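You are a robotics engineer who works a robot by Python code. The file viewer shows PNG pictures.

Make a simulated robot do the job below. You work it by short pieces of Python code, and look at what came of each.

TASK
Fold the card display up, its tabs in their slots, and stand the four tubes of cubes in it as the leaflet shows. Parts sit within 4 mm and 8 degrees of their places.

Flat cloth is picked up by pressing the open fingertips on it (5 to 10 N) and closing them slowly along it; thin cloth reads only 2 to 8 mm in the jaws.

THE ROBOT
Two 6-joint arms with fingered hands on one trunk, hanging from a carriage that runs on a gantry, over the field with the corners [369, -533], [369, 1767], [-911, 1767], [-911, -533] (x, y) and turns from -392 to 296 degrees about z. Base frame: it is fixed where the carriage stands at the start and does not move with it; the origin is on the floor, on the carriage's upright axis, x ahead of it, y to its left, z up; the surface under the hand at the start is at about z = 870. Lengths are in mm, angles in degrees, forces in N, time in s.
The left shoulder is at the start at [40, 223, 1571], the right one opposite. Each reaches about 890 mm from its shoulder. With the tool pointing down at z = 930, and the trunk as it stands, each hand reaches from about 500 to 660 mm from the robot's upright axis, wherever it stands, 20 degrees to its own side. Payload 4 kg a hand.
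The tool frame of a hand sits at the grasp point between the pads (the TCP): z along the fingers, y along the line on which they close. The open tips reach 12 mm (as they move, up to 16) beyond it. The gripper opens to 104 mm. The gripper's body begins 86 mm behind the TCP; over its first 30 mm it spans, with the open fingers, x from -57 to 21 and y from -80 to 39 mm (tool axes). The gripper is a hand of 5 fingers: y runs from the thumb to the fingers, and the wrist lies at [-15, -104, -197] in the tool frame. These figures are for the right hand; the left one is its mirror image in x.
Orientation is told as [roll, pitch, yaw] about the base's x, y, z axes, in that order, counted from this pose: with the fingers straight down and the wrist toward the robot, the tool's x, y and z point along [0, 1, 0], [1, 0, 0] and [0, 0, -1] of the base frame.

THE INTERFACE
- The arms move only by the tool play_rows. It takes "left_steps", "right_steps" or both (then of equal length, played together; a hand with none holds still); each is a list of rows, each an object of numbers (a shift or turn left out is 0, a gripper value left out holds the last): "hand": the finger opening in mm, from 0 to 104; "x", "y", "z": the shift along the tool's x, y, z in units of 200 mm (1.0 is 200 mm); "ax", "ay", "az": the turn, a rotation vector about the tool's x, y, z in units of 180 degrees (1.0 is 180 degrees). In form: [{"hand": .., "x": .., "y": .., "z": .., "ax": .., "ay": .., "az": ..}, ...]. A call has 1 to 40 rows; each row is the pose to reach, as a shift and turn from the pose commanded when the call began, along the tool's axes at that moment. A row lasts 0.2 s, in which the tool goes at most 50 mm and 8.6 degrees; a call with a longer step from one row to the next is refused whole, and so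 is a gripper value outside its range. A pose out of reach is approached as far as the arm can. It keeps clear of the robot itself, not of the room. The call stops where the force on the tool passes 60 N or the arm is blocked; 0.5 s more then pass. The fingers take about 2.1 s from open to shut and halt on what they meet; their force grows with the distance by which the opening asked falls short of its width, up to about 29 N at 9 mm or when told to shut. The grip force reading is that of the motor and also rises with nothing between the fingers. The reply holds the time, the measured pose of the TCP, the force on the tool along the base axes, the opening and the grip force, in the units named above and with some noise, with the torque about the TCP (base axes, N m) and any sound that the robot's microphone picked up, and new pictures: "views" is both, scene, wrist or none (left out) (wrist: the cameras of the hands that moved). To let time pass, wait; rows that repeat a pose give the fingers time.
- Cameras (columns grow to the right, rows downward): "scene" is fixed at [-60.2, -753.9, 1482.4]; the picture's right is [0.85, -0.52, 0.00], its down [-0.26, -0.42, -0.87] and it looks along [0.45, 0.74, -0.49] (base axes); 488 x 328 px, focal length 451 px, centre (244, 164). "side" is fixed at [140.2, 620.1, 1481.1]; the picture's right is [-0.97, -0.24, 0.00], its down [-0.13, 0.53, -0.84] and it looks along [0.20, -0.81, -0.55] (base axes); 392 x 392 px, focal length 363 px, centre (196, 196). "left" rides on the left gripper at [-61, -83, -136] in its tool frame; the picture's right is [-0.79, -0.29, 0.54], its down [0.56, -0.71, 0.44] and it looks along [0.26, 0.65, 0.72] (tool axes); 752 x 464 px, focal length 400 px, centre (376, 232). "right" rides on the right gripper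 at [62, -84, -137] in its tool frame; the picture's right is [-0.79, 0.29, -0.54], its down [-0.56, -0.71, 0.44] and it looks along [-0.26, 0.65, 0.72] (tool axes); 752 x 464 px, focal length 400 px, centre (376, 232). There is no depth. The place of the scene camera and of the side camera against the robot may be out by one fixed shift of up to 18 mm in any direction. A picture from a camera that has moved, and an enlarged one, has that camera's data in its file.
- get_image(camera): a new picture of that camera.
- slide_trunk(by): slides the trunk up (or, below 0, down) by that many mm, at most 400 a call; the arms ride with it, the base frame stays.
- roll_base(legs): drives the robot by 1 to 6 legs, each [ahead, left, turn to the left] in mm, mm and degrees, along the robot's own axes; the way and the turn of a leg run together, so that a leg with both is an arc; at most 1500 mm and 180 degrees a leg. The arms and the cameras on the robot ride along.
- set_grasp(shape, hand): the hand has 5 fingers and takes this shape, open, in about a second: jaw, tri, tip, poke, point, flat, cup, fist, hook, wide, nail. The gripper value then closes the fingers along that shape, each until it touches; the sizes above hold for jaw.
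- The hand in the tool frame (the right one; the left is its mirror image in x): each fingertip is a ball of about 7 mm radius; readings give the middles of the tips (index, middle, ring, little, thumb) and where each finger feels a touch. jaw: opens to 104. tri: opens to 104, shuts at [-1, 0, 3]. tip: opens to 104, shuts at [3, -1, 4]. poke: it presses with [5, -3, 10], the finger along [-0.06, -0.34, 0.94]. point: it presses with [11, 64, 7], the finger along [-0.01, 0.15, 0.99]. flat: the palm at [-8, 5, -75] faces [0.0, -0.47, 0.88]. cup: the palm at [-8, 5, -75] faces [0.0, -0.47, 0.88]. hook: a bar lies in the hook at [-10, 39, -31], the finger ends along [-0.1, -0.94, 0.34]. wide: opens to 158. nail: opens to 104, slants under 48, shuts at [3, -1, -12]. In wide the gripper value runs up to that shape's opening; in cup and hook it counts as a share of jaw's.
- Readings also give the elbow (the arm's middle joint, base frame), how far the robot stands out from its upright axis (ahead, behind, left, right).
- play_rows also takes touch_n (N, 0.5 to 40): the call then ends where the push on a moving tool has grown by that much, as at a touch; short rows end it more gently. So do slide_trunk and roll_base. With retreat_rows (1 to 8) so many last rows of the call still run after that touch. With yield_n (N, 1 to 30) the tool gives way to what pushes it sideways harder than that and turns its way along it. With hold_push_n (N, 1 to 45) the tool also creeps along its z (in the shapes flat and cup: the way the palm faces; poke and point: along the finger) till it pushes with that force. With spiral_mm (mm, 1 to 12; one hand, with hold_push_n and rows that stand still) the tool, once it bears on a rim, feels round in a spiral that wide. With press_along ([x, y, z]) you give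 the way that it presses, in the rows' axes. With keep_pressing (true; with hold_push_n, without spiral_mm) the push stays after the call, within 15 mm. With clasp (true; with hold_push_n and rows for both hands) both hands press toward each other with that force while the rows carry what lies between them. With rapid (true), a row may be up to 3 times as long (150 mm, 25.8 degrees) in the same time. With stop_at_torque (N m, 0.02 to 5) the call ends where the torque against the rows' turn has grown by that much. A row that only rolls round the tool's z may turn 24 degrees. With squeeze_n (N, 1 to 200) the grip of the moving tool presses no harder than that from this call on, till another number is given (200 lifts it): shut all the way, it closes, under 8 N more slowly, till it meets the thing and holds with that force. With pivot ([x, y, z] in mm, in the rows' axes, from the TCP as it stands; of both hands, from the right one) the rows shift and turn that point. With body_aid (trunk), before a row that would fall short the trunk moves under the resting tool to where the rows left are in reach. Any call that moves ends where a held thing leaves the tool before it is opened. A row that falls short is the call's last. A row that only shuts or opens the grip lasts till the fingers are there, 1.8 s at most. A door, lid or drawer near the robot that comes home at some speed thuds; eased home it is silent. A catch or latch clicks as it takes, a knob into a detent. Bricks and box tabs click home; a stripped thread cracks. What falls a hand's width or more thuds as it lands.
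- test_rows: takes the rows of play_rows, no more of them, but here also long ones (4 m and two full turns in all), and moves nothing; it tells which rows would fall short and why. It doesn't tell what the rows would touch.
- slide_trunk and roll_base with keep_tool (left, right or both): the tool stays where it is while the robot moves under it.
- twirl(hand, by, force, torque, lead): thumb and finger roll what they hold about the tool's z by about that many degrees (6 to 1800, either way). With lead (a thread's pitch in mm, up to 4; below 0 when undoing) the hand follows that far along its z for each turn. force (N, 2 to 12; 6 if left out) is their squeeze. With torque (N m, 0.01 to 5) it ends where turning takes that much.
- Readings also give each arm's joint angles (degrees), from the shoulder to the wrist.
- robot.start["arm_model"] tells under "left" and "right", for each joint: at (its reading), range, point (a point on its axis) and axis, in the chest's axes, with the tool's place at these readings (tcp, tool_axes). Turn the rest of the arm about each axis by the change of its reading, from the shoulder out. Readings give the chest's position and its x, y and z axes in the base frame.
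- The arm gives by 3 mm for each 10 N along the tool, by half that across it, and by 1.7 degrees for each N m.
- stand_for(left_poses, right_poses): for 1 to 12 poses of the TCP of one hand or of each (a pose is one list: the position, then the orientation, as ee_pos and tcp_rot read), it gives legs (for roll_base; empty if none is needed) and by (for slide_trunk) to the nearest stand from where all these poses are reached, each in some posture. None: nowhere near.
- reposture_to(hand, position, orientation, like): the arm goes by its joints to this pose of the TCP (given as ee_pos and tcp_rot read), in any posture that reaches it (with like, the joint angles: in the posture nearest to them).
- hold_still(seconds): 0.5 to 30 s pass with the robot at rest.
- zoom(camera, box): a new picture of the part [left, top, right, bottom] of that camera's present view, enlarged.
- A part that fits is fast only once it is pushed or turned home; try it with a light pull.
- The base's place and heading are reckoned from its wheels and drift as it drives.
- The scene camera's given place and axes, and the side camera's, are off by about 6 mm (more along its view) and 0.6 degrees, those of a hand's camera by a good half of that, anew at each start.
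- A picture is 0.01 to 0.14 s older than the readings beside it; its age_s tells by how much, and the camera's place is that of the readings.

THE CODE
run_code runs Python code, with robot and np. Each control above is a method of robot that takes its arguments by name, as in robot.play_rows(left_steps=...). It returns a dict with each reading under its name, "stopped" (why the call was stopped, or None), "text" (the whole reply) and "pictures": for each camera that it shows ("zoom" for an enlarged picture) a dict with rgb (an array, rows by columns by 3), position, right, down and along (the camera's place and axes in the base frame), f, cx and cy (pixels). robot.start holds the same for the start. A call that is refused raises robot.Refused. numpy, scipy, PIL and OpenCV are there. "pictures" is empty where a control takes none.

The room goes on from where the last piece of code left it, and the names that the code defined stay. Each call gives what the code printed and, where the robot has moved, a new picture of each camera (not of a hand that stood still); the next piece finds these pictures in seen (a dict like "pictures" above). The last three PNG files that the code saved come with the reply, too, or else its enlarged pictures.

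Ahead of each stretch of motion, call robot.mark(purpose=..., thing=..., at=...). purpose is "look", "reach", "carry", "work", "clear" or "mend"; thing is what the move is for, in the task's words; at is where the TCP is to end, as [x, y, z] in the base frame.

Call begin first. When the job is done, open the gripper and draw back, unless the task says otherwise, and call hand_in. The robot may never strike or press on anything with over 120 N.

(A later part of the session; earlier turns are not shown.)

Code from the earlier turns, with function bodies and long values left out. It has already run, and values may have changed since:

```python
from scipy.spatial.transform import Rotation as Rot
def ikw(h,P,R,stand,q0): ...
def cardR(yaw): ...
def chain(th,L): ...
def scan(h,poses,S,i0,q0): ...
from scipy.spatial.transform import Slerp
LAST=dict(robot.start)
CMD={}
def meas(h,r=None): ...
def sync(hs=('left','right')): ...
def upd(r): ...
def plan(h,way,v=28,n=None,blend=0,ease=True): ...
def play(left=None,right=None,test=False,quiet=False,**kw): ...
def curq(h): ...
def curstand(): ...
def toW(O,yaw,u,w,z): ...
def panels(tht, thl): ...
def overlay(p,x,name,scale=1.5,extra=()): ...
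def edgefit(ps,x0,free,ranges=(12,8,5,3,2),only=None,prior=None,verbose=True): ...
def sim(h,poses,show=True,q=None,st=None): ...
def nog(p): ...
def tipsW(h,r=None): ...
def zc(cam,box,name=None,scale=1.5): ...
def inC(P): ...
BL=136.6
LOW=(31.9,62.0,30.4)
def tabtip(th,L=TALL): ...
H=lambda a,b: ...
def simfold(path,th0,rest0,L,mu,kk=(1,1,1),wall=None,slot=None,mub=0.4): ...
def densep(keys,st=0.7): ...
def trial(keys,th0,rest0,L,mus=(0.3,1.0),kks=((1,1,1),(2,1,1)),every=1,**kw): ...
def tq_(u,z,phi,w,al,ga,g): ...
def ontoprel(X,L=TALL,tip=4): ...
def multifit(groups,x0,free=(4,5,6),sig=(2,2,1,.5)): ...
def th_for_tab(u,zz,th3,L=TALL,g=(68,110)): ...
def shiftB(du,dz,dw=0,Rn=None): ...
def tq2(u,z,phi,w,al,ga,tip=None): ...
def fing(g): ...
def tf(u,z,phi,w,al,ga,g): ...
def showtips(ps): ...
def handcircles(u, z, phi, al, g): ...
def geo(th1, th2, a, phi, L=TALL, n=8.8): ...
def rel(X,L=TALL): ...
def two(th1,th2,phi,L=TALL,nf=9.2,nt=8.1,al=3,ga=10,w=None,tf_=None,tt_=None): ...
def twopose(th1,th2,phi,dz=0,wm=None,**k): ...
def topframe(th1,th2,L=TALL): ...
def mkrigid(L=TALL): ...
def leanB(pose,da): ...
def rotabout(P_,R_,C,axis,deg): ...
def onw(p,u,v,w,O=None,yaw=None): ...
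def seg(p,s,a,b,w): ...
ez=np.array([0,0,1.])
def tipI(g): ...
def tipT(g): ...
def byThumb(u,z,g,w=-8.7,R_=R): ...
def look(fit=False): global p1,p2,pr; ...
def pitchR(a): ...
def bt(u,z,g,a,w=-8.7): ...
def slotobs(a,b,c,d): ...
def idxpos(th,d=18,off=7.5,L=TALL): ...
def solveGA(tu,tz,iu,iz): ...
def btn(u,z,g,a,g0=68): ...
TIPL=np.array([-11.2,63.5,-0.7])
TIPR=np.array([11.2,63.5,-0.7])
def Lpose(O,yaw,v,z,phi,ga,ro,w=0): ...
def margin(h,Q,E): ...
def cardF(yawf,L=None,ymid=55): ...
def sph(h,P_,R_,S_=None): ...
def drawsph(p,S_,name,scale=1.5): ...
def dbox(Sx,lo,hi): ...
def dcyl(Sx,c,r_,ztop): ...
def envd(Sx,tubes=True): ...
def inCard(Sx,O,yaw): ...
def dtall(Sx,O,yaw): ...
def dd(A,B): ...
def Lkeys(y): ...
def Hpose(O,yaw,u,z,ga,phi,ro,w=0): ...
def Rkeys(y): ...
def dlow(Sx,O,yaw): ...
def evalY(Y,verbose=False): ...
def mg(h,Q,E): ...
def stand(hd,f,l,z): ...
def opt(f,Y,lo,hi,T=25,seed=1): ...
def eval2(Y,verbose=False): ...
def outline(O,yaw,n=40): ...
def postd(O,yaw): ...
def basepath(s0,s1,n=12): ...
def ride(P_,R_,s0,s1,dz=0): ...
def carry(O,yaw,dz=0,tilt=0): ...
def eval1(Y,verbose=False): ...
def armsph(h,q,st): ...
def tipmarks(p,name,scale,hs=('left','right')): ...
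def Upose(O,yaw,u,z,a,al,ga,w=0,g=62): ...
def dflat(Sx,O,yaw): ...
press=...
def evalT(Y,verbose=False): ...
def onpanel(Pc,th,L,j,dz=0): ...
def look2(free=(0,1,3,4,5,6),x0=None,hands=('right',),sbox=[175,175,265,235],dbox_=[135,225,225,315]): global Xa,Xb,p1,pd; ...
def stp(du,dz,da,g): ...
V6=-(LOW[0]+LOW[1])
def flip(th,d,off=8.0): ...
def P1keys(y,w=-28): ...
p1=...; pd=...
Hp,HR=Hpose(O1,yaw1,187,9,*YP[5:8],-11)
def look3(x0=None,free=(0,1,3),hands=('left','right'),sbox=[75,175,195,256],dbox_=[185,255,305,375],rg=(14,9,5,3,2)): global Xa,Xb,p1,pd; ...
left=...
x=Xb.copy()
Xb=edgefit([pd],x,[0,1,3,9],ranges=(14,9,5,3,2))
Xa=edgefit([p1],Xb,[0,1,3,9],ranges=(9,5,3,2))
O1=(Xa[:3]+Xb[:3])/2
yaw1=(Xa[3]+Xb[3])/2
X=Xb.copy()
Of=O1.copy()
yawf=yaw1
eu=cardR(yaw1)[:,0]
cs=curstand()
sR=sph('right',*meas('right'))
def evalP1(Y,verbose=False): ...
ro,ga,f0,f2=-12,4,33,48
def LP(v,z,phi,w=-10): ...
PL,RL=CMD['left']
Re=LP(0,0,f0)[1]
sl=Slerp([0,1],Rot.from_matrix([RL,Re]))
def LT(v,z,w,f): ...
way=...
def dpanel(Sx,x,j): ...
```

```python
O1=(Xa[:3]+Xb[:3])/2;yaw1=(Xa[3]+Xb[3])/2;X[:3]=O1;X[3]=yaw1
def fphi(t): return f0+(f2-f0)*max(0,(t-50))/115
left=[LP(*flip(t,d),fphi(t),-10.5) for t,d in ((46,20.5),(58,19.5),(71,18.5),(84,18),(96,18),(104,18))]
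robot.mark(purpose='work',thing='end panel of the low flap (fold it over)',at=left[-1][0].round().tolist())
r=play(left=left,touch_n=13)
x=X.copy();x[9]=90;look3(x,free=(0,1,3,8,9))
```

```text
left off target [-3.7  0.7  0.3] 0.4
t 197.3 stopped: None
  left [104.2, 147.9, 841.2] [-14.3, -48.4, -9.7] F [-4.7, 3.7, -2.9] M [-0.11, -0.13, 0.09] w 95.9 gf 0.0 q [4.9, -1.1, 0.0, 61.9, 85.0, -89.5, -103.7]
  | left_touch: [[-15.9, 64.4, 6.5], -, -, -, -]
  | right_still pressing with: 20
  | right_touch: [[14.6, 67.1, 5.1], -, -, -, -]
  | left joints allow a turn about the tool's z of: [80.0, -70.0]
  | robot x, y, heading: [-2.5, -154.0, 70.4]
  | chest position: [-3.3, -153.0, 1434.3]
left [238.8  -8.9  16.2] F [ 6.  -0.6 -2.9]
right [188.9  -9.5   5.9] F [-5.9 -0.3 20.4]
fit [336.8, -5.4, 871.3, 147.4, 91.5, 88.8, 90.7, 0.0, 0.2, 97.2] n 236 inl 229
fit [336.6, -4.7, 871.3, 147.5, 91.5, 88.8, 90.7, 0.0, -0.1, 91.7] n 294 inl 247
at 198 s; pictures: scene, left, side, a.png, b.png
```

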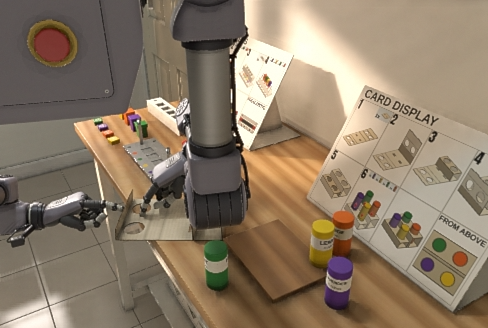

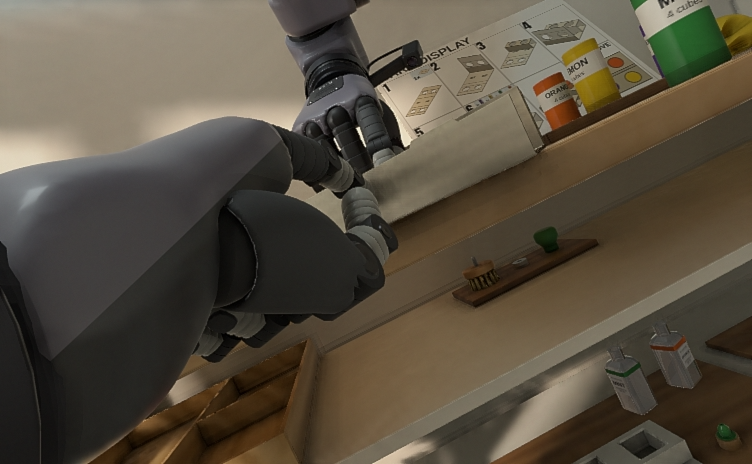

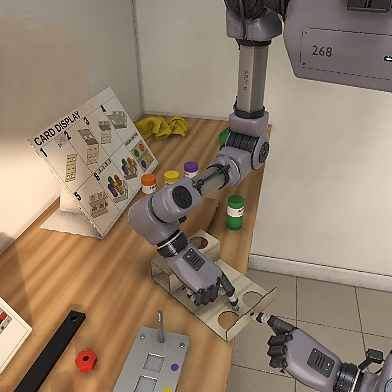

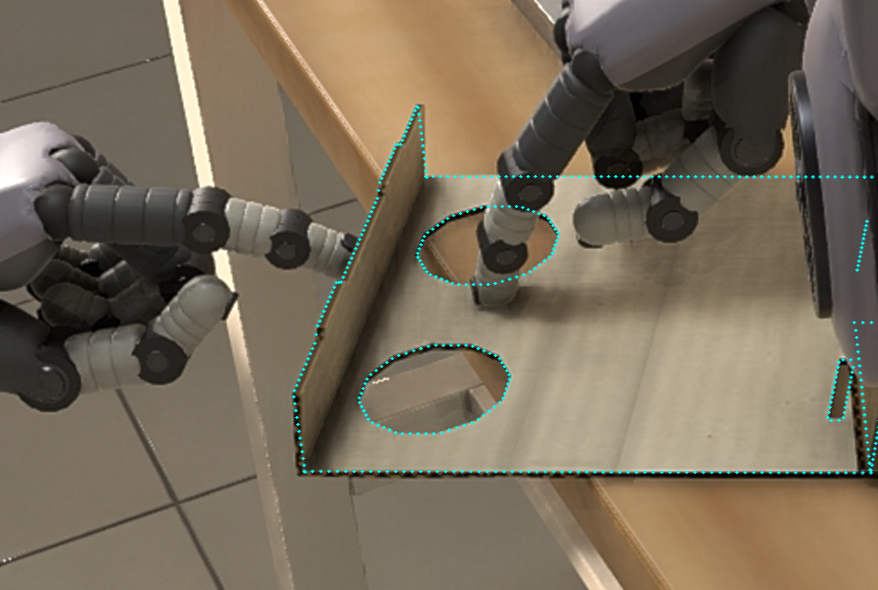

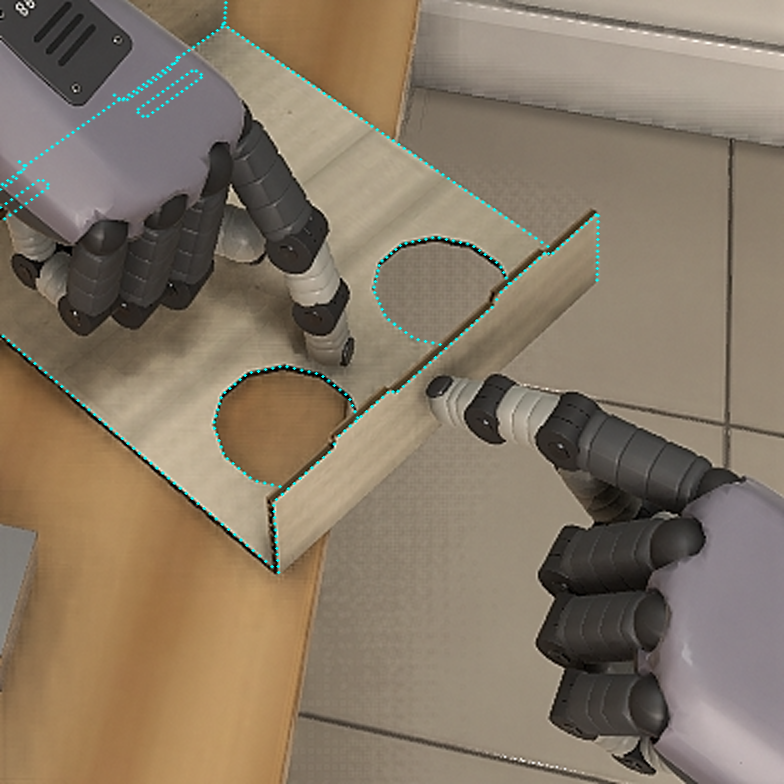

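```python
left=[LP(*flip(t,d,o),fphi(t),-10.5) for t,d,o in ((104,19.5,4.5),(115,20,4),(126,20,3.6),(136,20,3.2),(145,20,2.8))]
r=play(left=left,touch_n=15)
x=X.copy();x[9]=140;look3(x,free=(0,1,3,8,9))
```

```text
left off target [-2.5  0.7  1.1] 0.6
t 199.4 stopped: None
  left [116.8, 140.2, 840.4] [-11.8, -44.0, -11.7] F [-4.3, 1.5, 2.3] M [-0.14, -0.28, 0.01] w 0.2 gf 0.0 q [1.9, -4.1, 0.0, 69.1, 77.8, -87.4, -100.0]
  | left_touch: [[-11.7, 64.5, 4.3], -, -, -, -]
  | right_still pressing with: 20
  | right_touch: [[15.0, 67.7, 4.5], -, -, -, -]
  | left joints allow a turn about the tool's z of: [60.0, -50.0]
  | robot x, y, heading: [-2.5, -154.0, 70.4]
  | chest position: [-3.4, -153.1, 1434.3]
left [217.4  -8.9  17.6] F [4.4 1.  2.3]
right [189.1  -9.5   5.8] F [-6.1 -0.7 20.6]
fit [336.9, -5.4, 871.3, 147.5, 91.5, 88.8, 90.7, 0.0, -0.6, 143.0] n 211 inl 208
fit [336.7, -4.8, 871.3, 147.5, 91.5, 88.8, 90.7, 0.0, -0.1, 144.2] n 260 inl 220
at 200 s; pictures: scene, right, left, side, a.png, b.png
```

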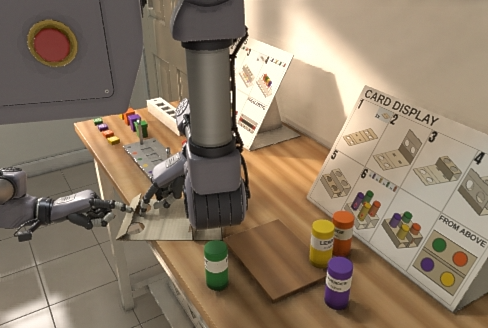

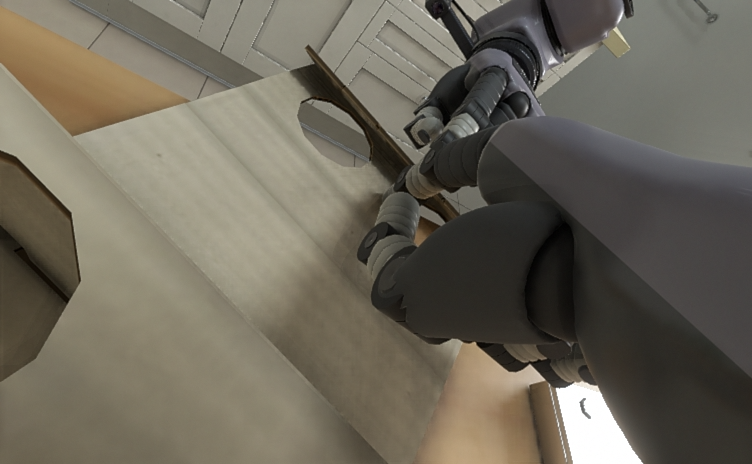

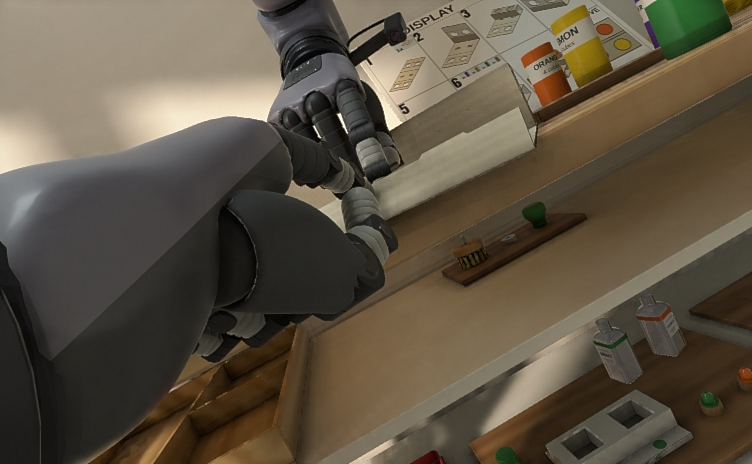

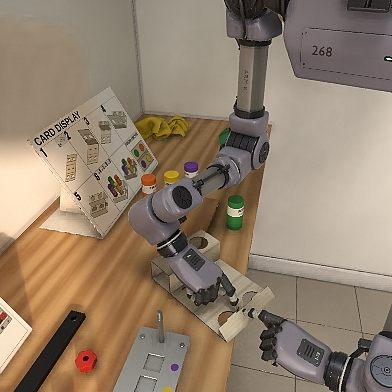

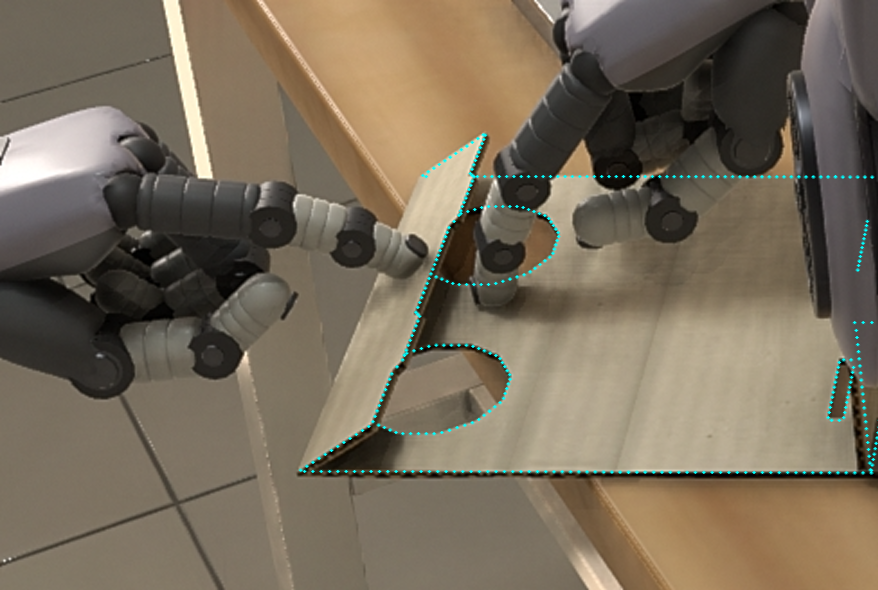

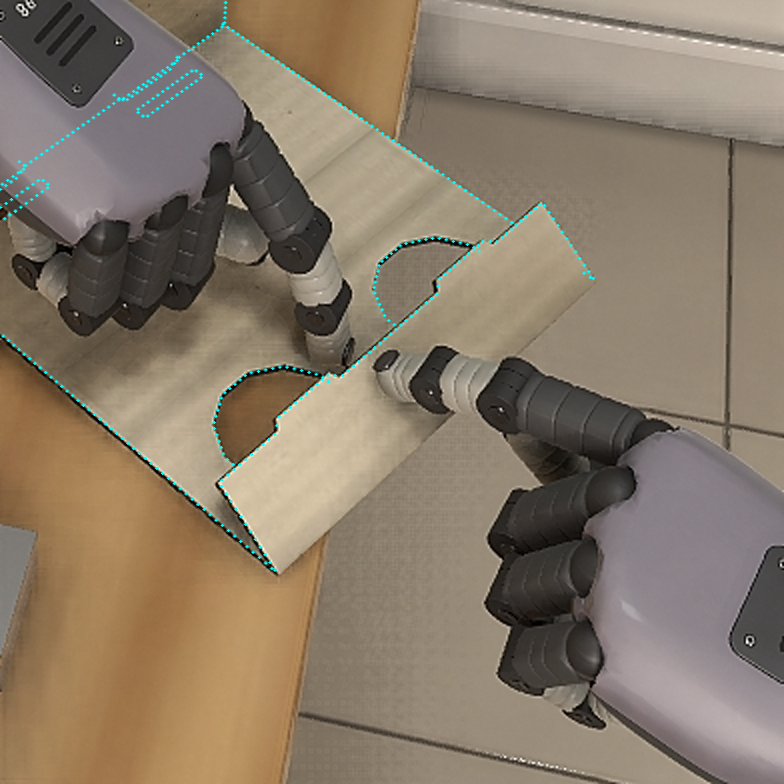

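```python
left=[LP(*flip(t,d,o),fphi(t),-10.5) for t,d,o in ((136,20,6),(120,20,8),(102,20,10),(88,19,13),(82,18,15))]
robot.mark(purpose='clear',thing='end panel of the low flap',at=left[-1][0].round().tolist())
r=play(left=left)
x=X.copy();x[9]=98;look3(x,free=(0,1,3,8,9))
print(onw(p1,305/1.8,470/1.8,78))
```

```text
left off target [-0.7 -0.8 -2. ] 0.1
t 201.1 stopped: None
  left [97.6, 152.7, 833.3] [-15.5, -51.2, -9.0] F [-0.3, 0.1, -0.3] M [0.02, 0.01, 0.01] w 0.2 gf 0.1 q [8.4, 0.4, 0.0, 53.4, 88.8, -91.3, -108.5]
  | right_still pressing with: 20
  | right_touch: [[14.2, 66.8, 5.3], -, -, -, -]
  | left joints allow a turn about the tool's z of: [70.0, -80.0]
  | robot x, y, heading: [-2.5, -154.0, 70.4]
  | chest position: [-3.0, -153.3, 1434.3]
left [247.9  -9.5  13.2] F [ 0.3  0.1 -0.3]
right [188.7  -9.7   5.2] F [-6.2 -0.5 20.2]
fit [336.5, -5.4, 871.3, 147.4, 91.5, 88.8, 90.7, 0.0, 0.4, 87.8] n 211 inl 192
fit [336.4, -4.7, 871.3, 147.5, 91.5, 88.8, 90.7, 0.0, 0.0, 71.4] n 293 inl 266
[228.9  78.    1.7]
at 201 s; pictures: scene, right, left, side, a.png, b.png
```

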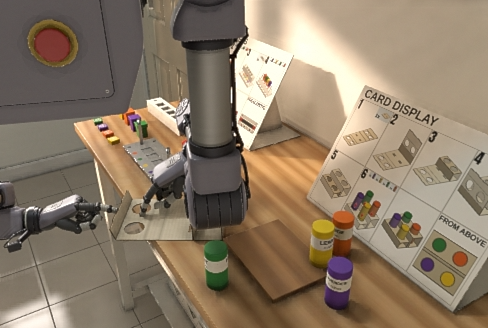

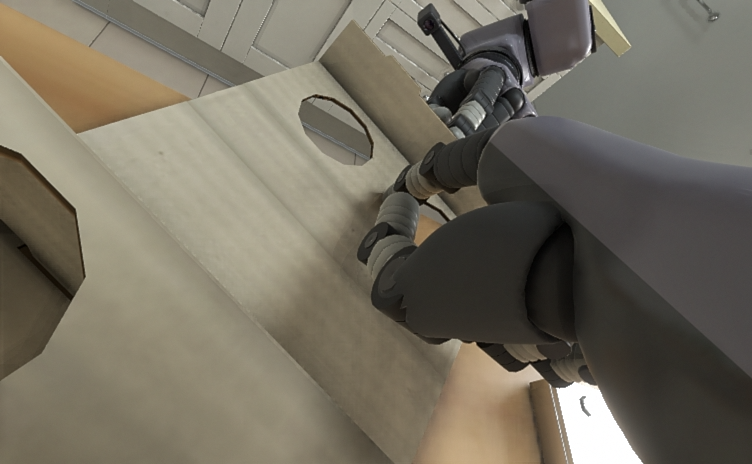

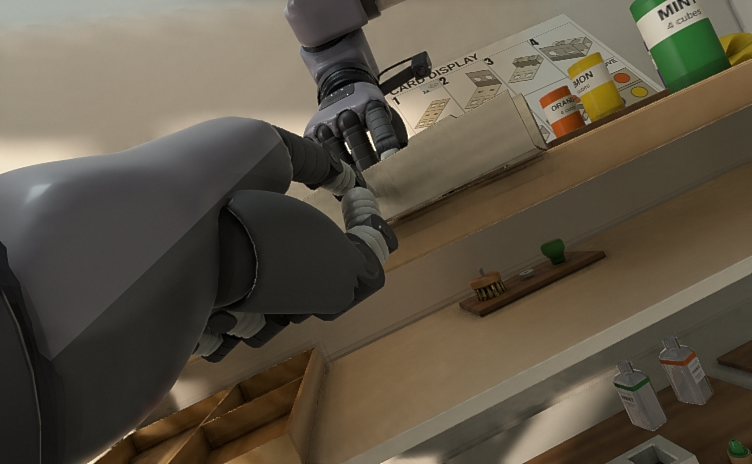

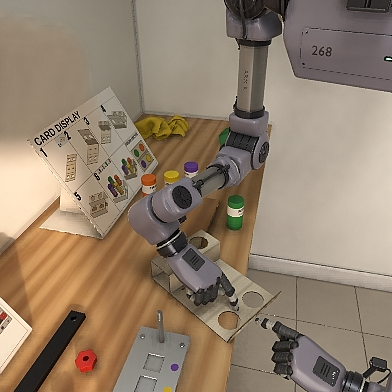

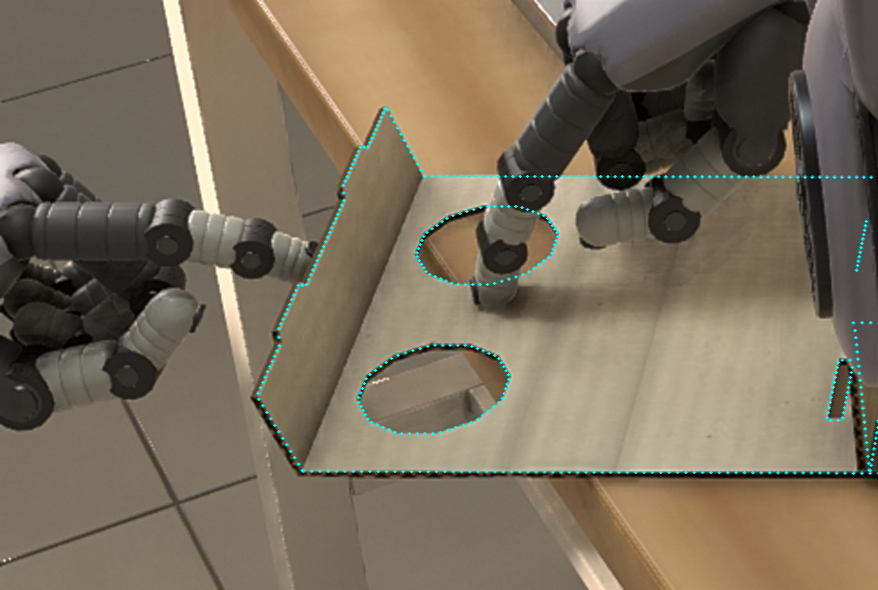

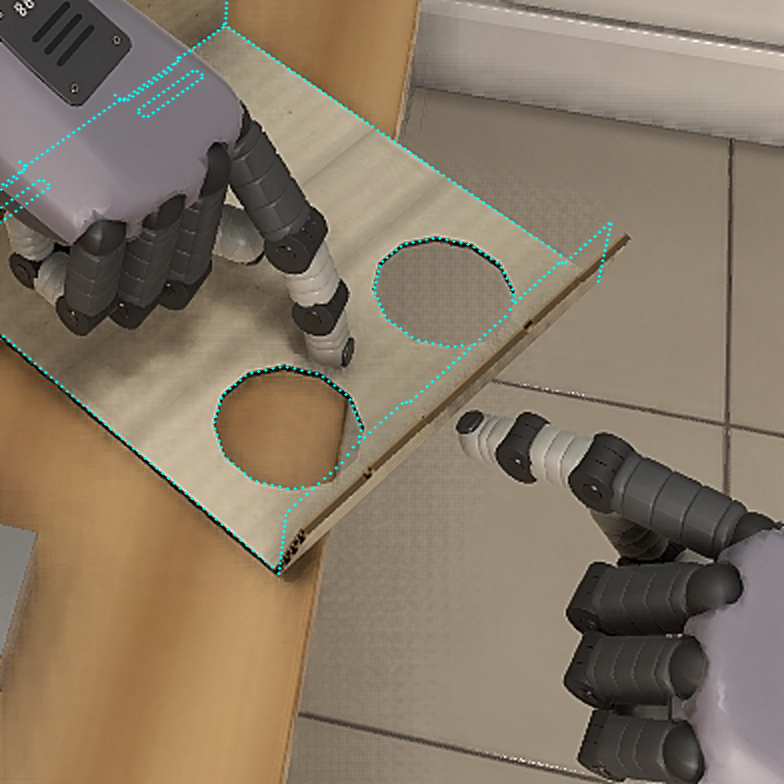

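```python
def fphi(t): return min(f0+(f2-f0)*max(0,(t-50))/115,49)
left=[LP(*flip(t,d,o),fphi(t),-10.5) for t,d,o in ((80,18,8.5),(92,18.5,6),(108,19.5,4.5),(124,20,3.8),(139,20,3),(152,20,2.6),(163,20.3,2.2),(173,20.6,1.8),(180,21,1.2),(180,21,1.2))]
print([int(min(envd(sph('left',a[0],a[1]))['table'][3:].min(),dbox(inCard(sph('left',a[0],a[1]),O1,yaw1),np.array([0,-78,-2.]),np.array([232,78,4.]))[3:].min())) for a in left]);sim('left',left[-1:])
robot.mark(purpose='work',thing='end panel of the low flap (crease it flat)',at=left[-1][0].round().tolist())
r=play(left=left,touch_n=14)
x=X.copy();x[9]=172;look3(x,free=(0,1,3,8,9))
```

```text
[40, 34, 28, 22, 17, 13, 10, 8, 8, 8]
[[   1   -6   71   72  -86 -100    0   17]]
left off target [-0.7  0.1  1.8] 1.2
t 203.4 stopped: None
  left [121.4, 137.6, 831.5] [-10.6, -41.1, -12.6] F [-3.9, 1.8, 7.7] M [-0.26, -0.49, 0.01] w 0.2 gf 0.0 q [1.3, -5.4, 0.0, 70.1, 73.7, -86.1, -100.0]
  | left_touch: [[-12.2, 66.0, 0.6], -, -, -, -]
  | right_still pressing with: 20
  | right_touch: [[14.6, 66.9, 4.7], -, -, -, -]
  | left joints allow a turn about the tool's z of: [50.0, -40.0]
  | robot x, y, heading: [-2.5, -154.0, 70.4]
  | chest position: [-3.4, -153.0, 1434.4]
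left [209.3 -10.4   9. ] F [4.3 0.6 7.7]
right [189.3 -11.4   6.5] F [-5.4  0.3 20.8]
fit [336.6, -5.4, 871.3, 147.4, 91.5, 88.8, 90.7, 0.0, 0.8, 175.5] n 232 inl 214
fit [336.6, -4.8, 871.3, 147.5, 91.5, 88.8, 90.7, 0.0, -0.0, 171.0] n 248 inl 196
at 203 s; pictures: scene, right, left, side, a.png, b.png
```

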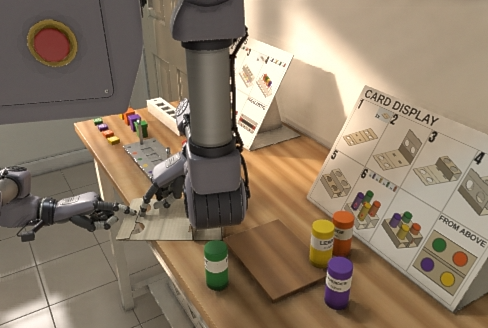

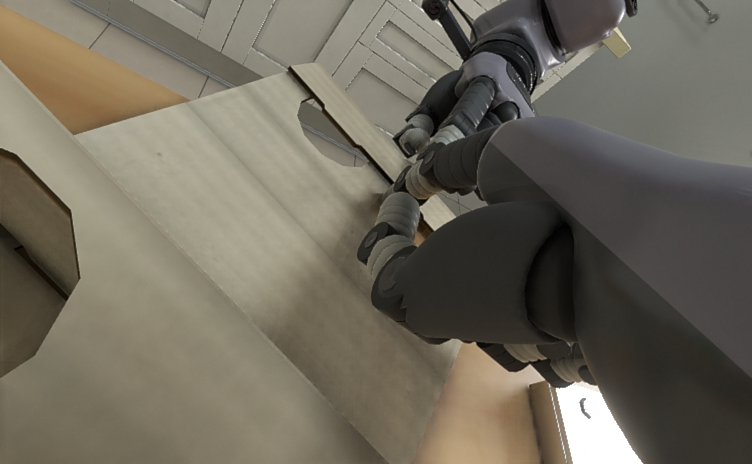

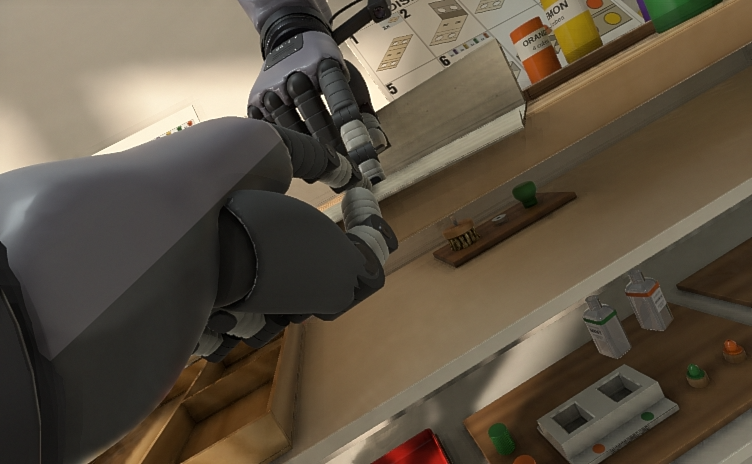

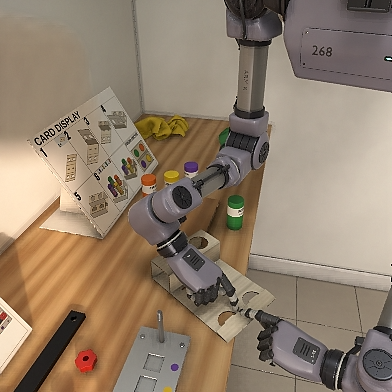

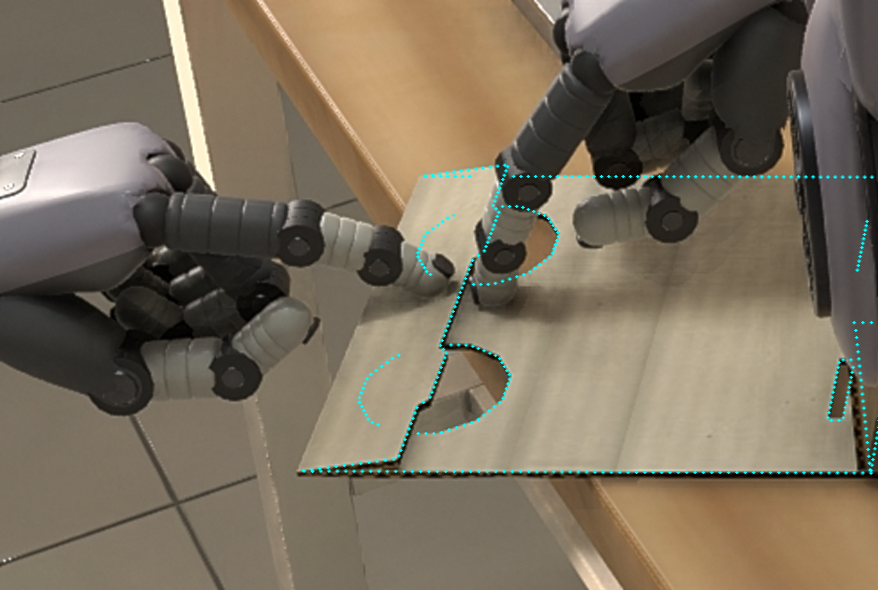

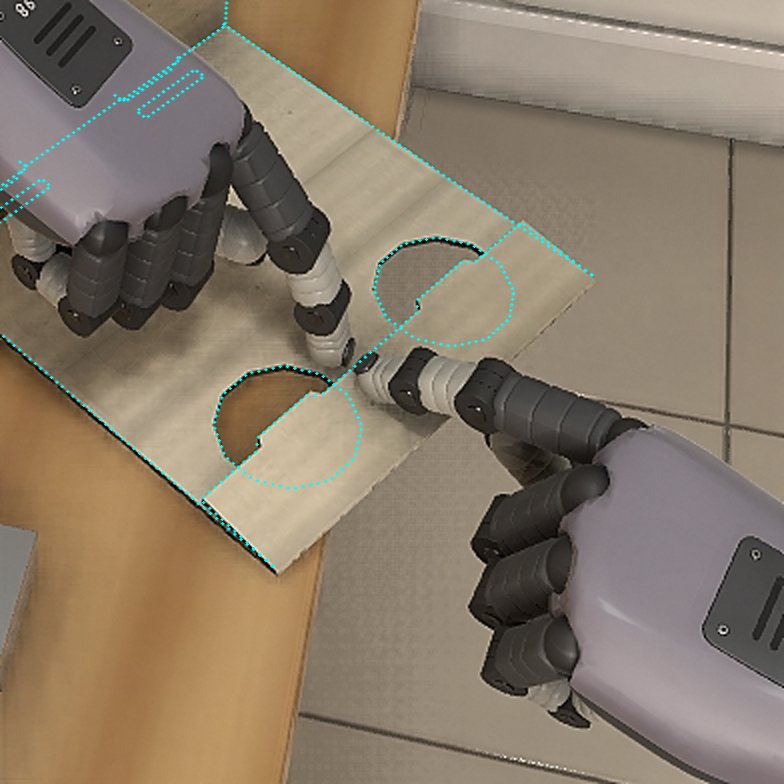

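```python
left=[LP(*flip(180,20.5,o),49,-10.5) for o in (0,-1.5,-2,-2,-2,-2)]
r=play(left=left,quiet=True);print(cardR(yaw1).T@np.array(r['left_mean force']),inC(tipsW('left')[0]))
r=upd(robot.hold_still(seconds=3));print(cardR(yaw1).T@np.array(r['left_mean force']),cardR(yaw1).T@np.array(r['left_ft_force']),inC(tipsW('left')[0]))
x=X.copy();x[9]=176;look3(x,free=(0,1,3,8,9),rg=(6,4,3,2))
```

```text
[ 5.4  1.2 12.4] [208.9 -11.    7.8]
[ 3.2  1.6 17.2] [ 2.4  1.3 19.5] [211.2 -11.    7.2]
left [211.2 -11.    7.2] F [ 2.4  1.3 19.5]
right [189.   -9.9   6.7] F [-2.9  1.4 21. ]
fit [332.0, -13.6, 871.3, 145.7, 91.5, 88.8, 90.7, 0.0, -1.4, 181.8] n 174 inl 114
fit [333.0, -11.9, 871.3, 146.0, 91.5, 88.8, 90.7, 0.0, -4.4, 176.6] n 196 inl 119
at 208 s; pictures: scene, right, side, a.png, b.png
```

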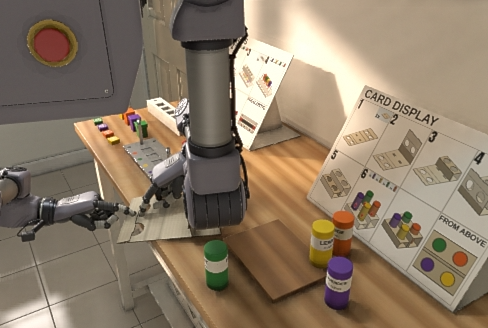

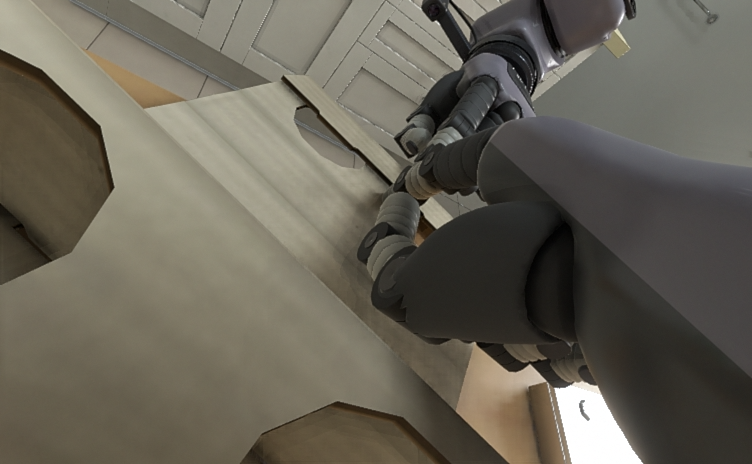

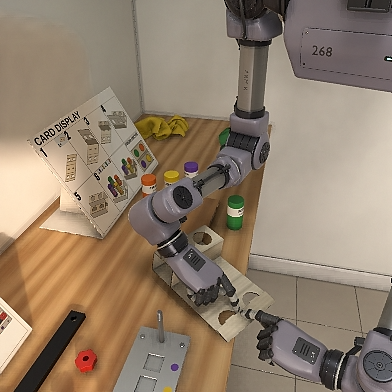

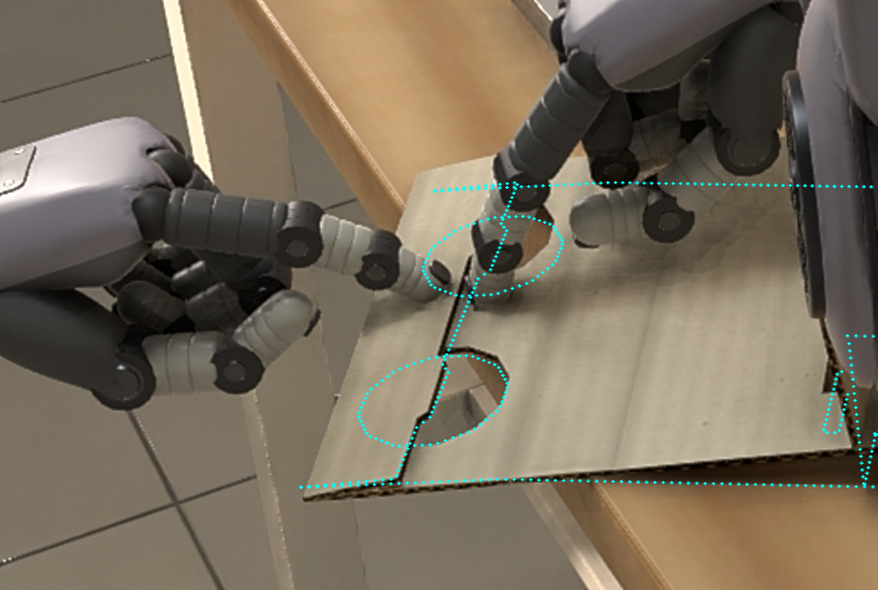

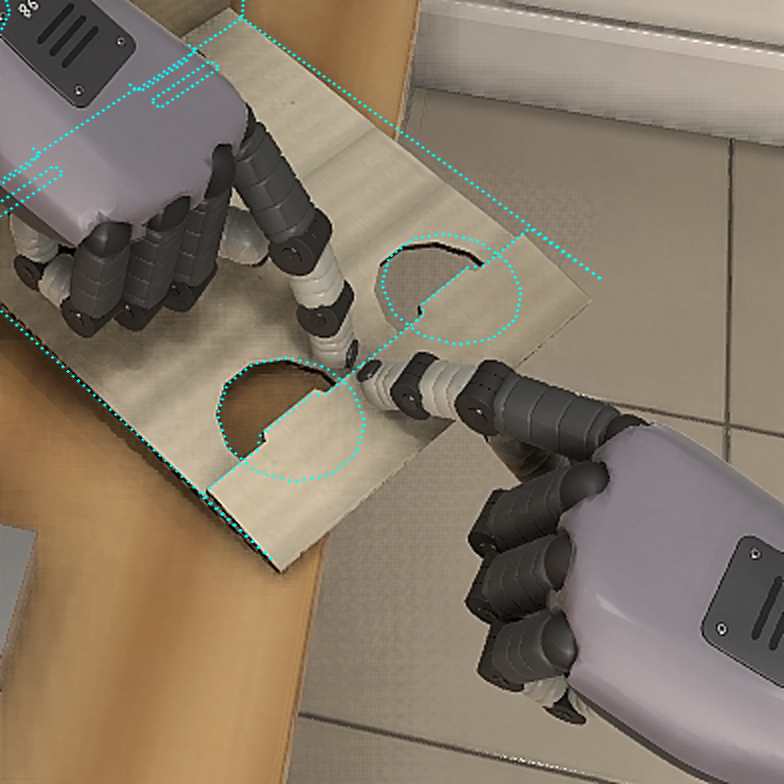

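```python
left=[LP(*flip(180,20.3,o),49,-10.5) for o in (-1.2,-0.3,0.7,1.8,3,4.5)]+[LP(*flip(t,d,o),fphi(t),-10.5) for t,d,o in ((170,20,6),(155,20,7),(138,20,8),(120,20,9.5),(103,19,11),(90,17,14),(86,15,17))]
robot.mark(purpose='clear',thing='end panel of the low flap',at=left[-1][0].round().tolist())
r=play(left=left)
x=X.copy();x[9]=88;look3(x,free=(0,1,3,9))
pq=zc('side',[135,235,225,325],'c.png',1.8)
```

```text
left off target [-0.9 -0.6 -0.1] 0.2
t 211.8 stopped: None
  left [96.5, 153.4, 833.6] [-15.2, -50.7, -9.1] F [0.3, -0.1, -0.2] M [-0.02, -0.03, 0.03] w 96.0 gf 0.1 q [8.5, 0.3, 0.0, 53.3, 88.4, -91.1, -108.6]
  | right_still pressing with: 20
  | right_touch: [[15.1, 66.9, 5.1], -, -, -, -]
  | left joints allow a turn about the tool's z of: [70.0, -80.0]
  | robot x, y, heading: [-2.5, -154.0, 70.4]
  | chest position: [-3.4, -153.2, 1434.3]
left [249.3  -9.8  13.4] F [-0.3 -0.1 -0.2]
right [189.5 -12.1   6.8] F [-2.3  0.5 19.6]
fit [336.8, -5.3, 871.3, 147.4, 91.5, 88.8, 90.7, 0.0, 0.0, 461.0] n 232 inl 230
fit [336.5, -4.9, 871.3, 147.5, 91.5, 88.8, 90.7, 0.0, 0.0, 456.0] n 294 inl 247
at 212 s; pictures: scene, left, side, a.png, b.png, c.png
```

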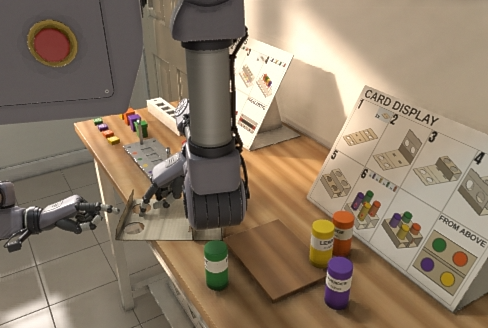

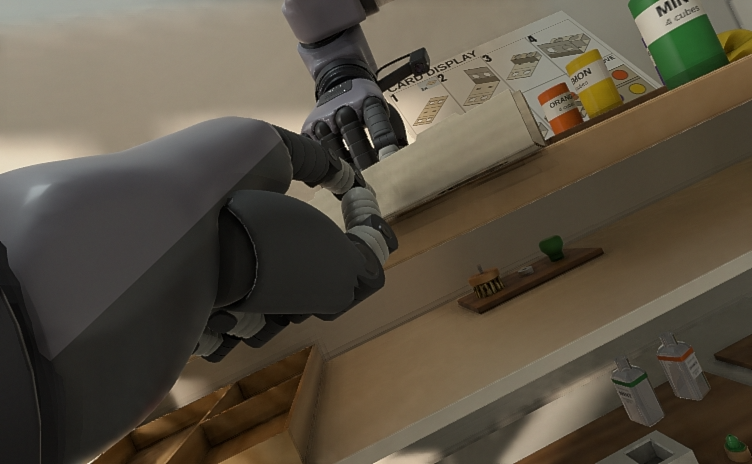

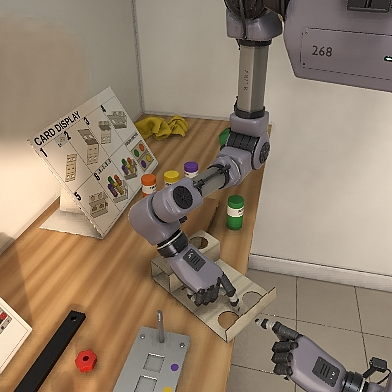

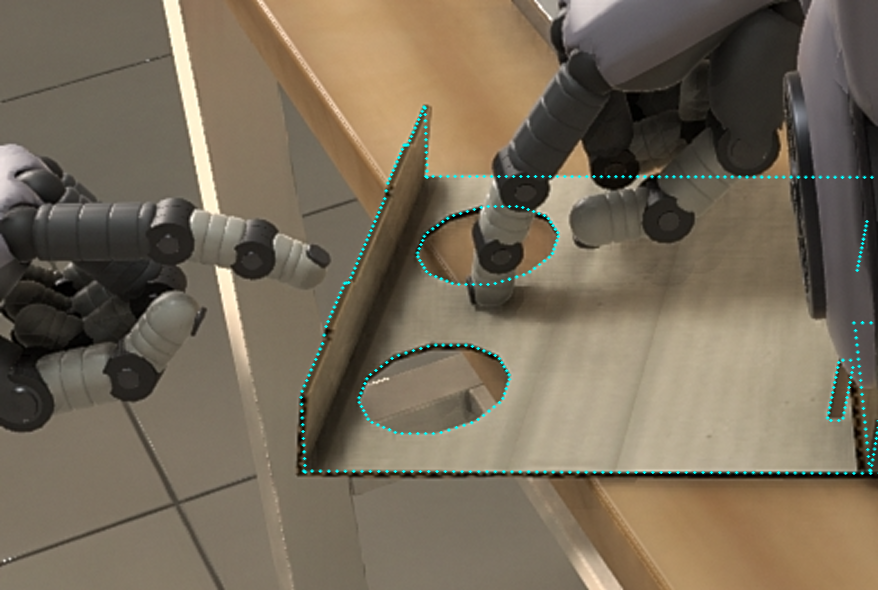

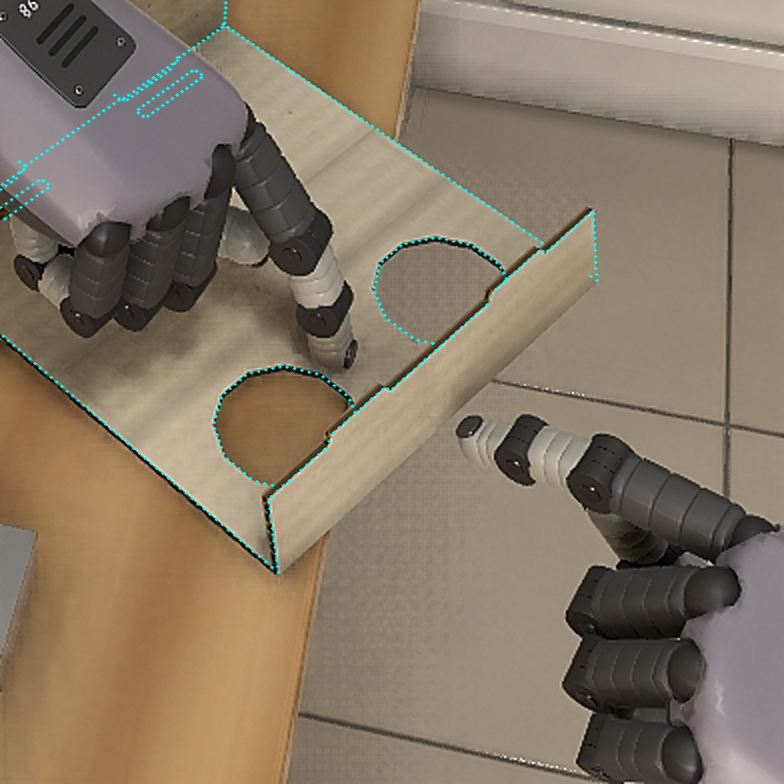

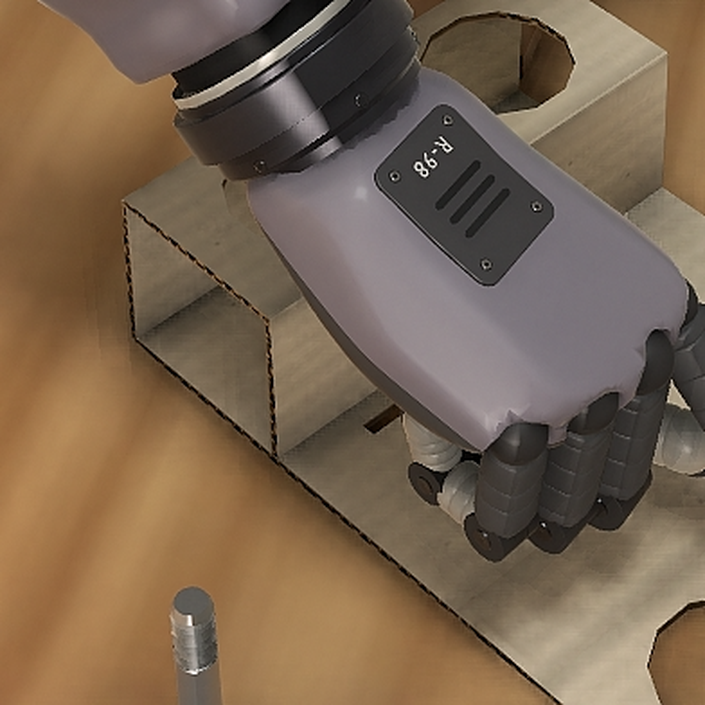

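```python
O1=np.array([336.65,-5.1,871.3]);yaw1=147.45;X=np.array([*O1,yaw1,91.5,88.8,90.7,0,0,97]);Of=O1.copy();yawf=yaw1;eu=cardR(yaw1)[:,0];ew=cardR(yaw1)[:,1]
def ontopL(t4,t5,a,off=8.0):
    pts,_=chain((t4,t5,0),LOW);e=(pts[2]-pts[1])/LOW[1];n=np.array([-e[1],e[0]]);return pts[1]+e*a+n*off
NOM=[(0,0,53),(12,1,52.5),(26,4,51.5),(40,10,50),(52,19,47.5),(62,30,44.5),(70,42,41.5),(76,54,39),(81,65,37),(85,74,35.5),(88,81,34.5),(90,89,33.5)]
print([ontopL(*k).round(1).tolist() for k in NOM]);print([tabtip((k[0],k[1],97),LOW).round(0).tolist() for k in NOM])
def dflap(Sx,t4,t5,t6=97):
    x=X.copy();x[7:10]=(t4,t5,t6);return np.min([dpanel(Sx,x,j) for j in (0,4,5,6)],0)
def T3pose(k,f,Y,off=8.0,w=0):
    ro_,ga_,fa,fb,ro2,ga2=Y
    return Lpose(Of,yawf,*ontopL(*k,off),fa+(fb-fa)*f,ga_+(ga2-ga_)*f,ro_+(ro2-ro_)*f,w)
cs=curstand()
def eval3(Y,verbose=False):
    st=np.array([Y[0],Y[1],Y[2],cs[3]]);yl=Y[3:9];idx=(0,3,6,9,11)
    pl=[T3pose(NOM[i],max(0,(NOM[i][0]+NOM[i][1]-40)/139),yl,14 if i==0 else (8 if i<11 else 5.5)) for i in idx];prr=[Hpose(Of,yawf,53,63,*Y[9:12],0)]
    SL_=[sph('left',*p) for p in pl]
    cl=min(min(v[3:].min() for v in envd(s).values()) for s in SL_);c2=min(dflap(s,*NOM[i][:2])[3:].min() for s,i in zip(SL_,idx))
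    s=sph('right',*prr[0]);cr=min(min(v[3:].min() for v in envd(s).values()),dtall(s,Of,yawf)[3:].min())
    ch=min(dd(a,s).min() for a in SL_[3:])
    QL,EL=scan('left',[pl[0],pl[2],pl[4]],st[None],2,np.array([10,0,70,60,-70,-110.]));QR,ER=scan('right',prr,st[None],0,np.array([10,0,70,60,-80,-100.]))
    ca=min(v.min() for v in envd(armsph('right',QR[0,0],st)).values())
    m=[mg('left',QL,EL),mg('right',QR,ER),(QL[0,:,2].min()-26)*.6]
    if verbose: print(st.round(),'cl',round(cl),round(c2),round(cr),round(ch),round(ca),'m',np.round(m,1));print(QL[0].round(),QR[0].round())
    return min(min(m),5)-max(0,12-cl)-max(0,7-c2)-max(0,12-cr)-max(0,15-ch)-max(0,30-ca)-np.linalg.norm(st[:2]-cs[:2])/100-abs(Y[2]-cs[2])/20-(abs(Y[4])+abs(Y[8])+abs(Y[3])*.5+abs(Y[7])*.5)/40-abs(Y[10]-92)/15
Y3=opt(eval3,[-10,-220,50,0,5,32,60,10,5,-30,87,30],[-120,-330,25,-30,-25,24,48,-30,-25,-70,70,-70],[120,-120,80,60,35,35,70,60,35,20,100,60],50)
```

```text
[[-84.9, -8.0], [-84.2, 10.6], [-77.3, 32.8], [-62.7, 53.7], [-42.7, 67.4], [-21.4, 72.9], [-2.8, 71.5], [11.2, 66.0], [21.2, 58.8], [27.5, 52.0], [31.2, 46.3], [33.4, 40.5]]
[[-90.0, 33.0], [-80.0, 52.0], [-62.0, 72.0], [-36.0, 86.0], [-7.0, 91.0], [20.0, 85.0], [42.0, 71.0], [55.0, 54.0], [62.0, 36.0], [63.0, 22.0], [62.0, 10.0], [58.0, -0.0]]
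2.7 [ -18. -189.   45.  -18.    0.   32.   63.    4.   -1.  -34.   86.   13.]
[ -18. -189.   45. 1434.] cl 29 7 21 43 85 m [5.1 5.2 5.5]
[[   7.   13.   35.  117.  -87. -122.]
 [ -11.    6.   96.   86.  -73.  -88.]
 [  -5.   -5.   96.   59.  -83.  -88.]] [[ -3.  -5. 111.  36. -99. -74.]]
at 212 s; pictures: none, as the robot has not moved
```

```python
S3=np.array([*Y3[:3],cs[3]]);s0=np.array(LAST['robot x, y, heading'])
HY=(Y3[9],87,Y3[11]);H3p=Hpose(O1,yaw1,53,63+22,*HY,0)
Pr,Rr=ride(*H3p,S3,s0);print(inC(Pr+Rr@TIPR).round(1))
sync(['right']);P,R=CMD['right'];R=HR;sr=Slerp([0,1],Rot.from_matrix([CMD['right'][1],Rr]))
way=[(P+ez*3,CMD['right'][1],None),(P+ez*9,CMD['right'][1],None)]
CM=CMD['right'];CMD['right']=(way[-1][0],way[-1][1]);way+=nog(plan('right',[(P+ez*45,sr(.25).as_matrix(),104),(Pr,Rr,104)],v=26,blend=12));CMD['right']=CM
o=sim('right',way[::3]+way[-1:]);print([int(min(dflap(sph('right',a[0],a[1]),0,0)[1:].min(),dtall(sph('right',a[0],a[1]),O1,yaw1).min())) for a in way])
bp,lg=basepath(s0,S3,6);print(lg)
print([int(min(dtall(s,O1,yaw1).min(),min(v.min() for v in envd(s).values()))) for s in [np.vstack([sph('right',*ride(Pr,Rr,s0,b)),armsph('right',o[-1,:6],[*b,cs[3]])]) for b in bp]])
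PL,RL=CMD['left'];q=curq('left')
for b in bp: q,e=ikw('left',PL,RL,np.r_[b,cs[3]],q);print(q.round(),round(e,1),end=';')
robot.mark(purpose='reach',thing='tall step (press on its top to hold the card)',at=Hpose(O1,yaw1,53,63,*HY,0)[0].round().tolist())
r=play(right=way)
```

```text
[222.2 -67.1  85. ]
[[  -8    0  107   42  -97  -87    0    1]
 [  -9    0  113   42 -100  -82    0    6]
 [  -3   -5  115   36 -103  -72    0   10]
 [  -2   -5  115   35 -103  -71    0    1]]
[16, 21, 26, 37, 46, 53, 60, 62]
[-37.97895624144551, -5.947593339033798, -25.51417547509395]
[43, 43, 45, 44, 41, 23, 21]
[   9.    0.   53.   88.  -91. -109.] 0.0;[   6.    3.   56.   93.  -89. -108.] 0.0;[   4.    6.   58.   97.  -87. -108.] 0.0;[   2.    9.   60.  102.  -84. -108.] 0.0;[  -1.   12.   62.  107.  -82. -109.] 0.0;[  -3.   15.   63.  112.  -79. -110.] 0.0;[  -6.   18.   63.  118.  -77. -112.] 0.0;right off target [-2.6 -3.2 -8.5] 2.5
t 213.8 stopped: None
  right [244.1, 148.1, 944.0] [-1.4, -0.5, 151.9] F [0.1, 0.5, 0.8] M [0.03, 0.01, 0.02] w 96.1 gf 0.1 q [-2.7, -8.0, 0.0, 114.4, 29.8, -102.9, -73.9]
  | right joints allow a turn about the tool's z of: [20.0, -20.0]
  | robot x, y, heading: [-2.5, -154.0, 70.4]
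  | chest position: [-4.7, -154.4, 1433.1]
at 214 s; pictures: scene, right, side
```

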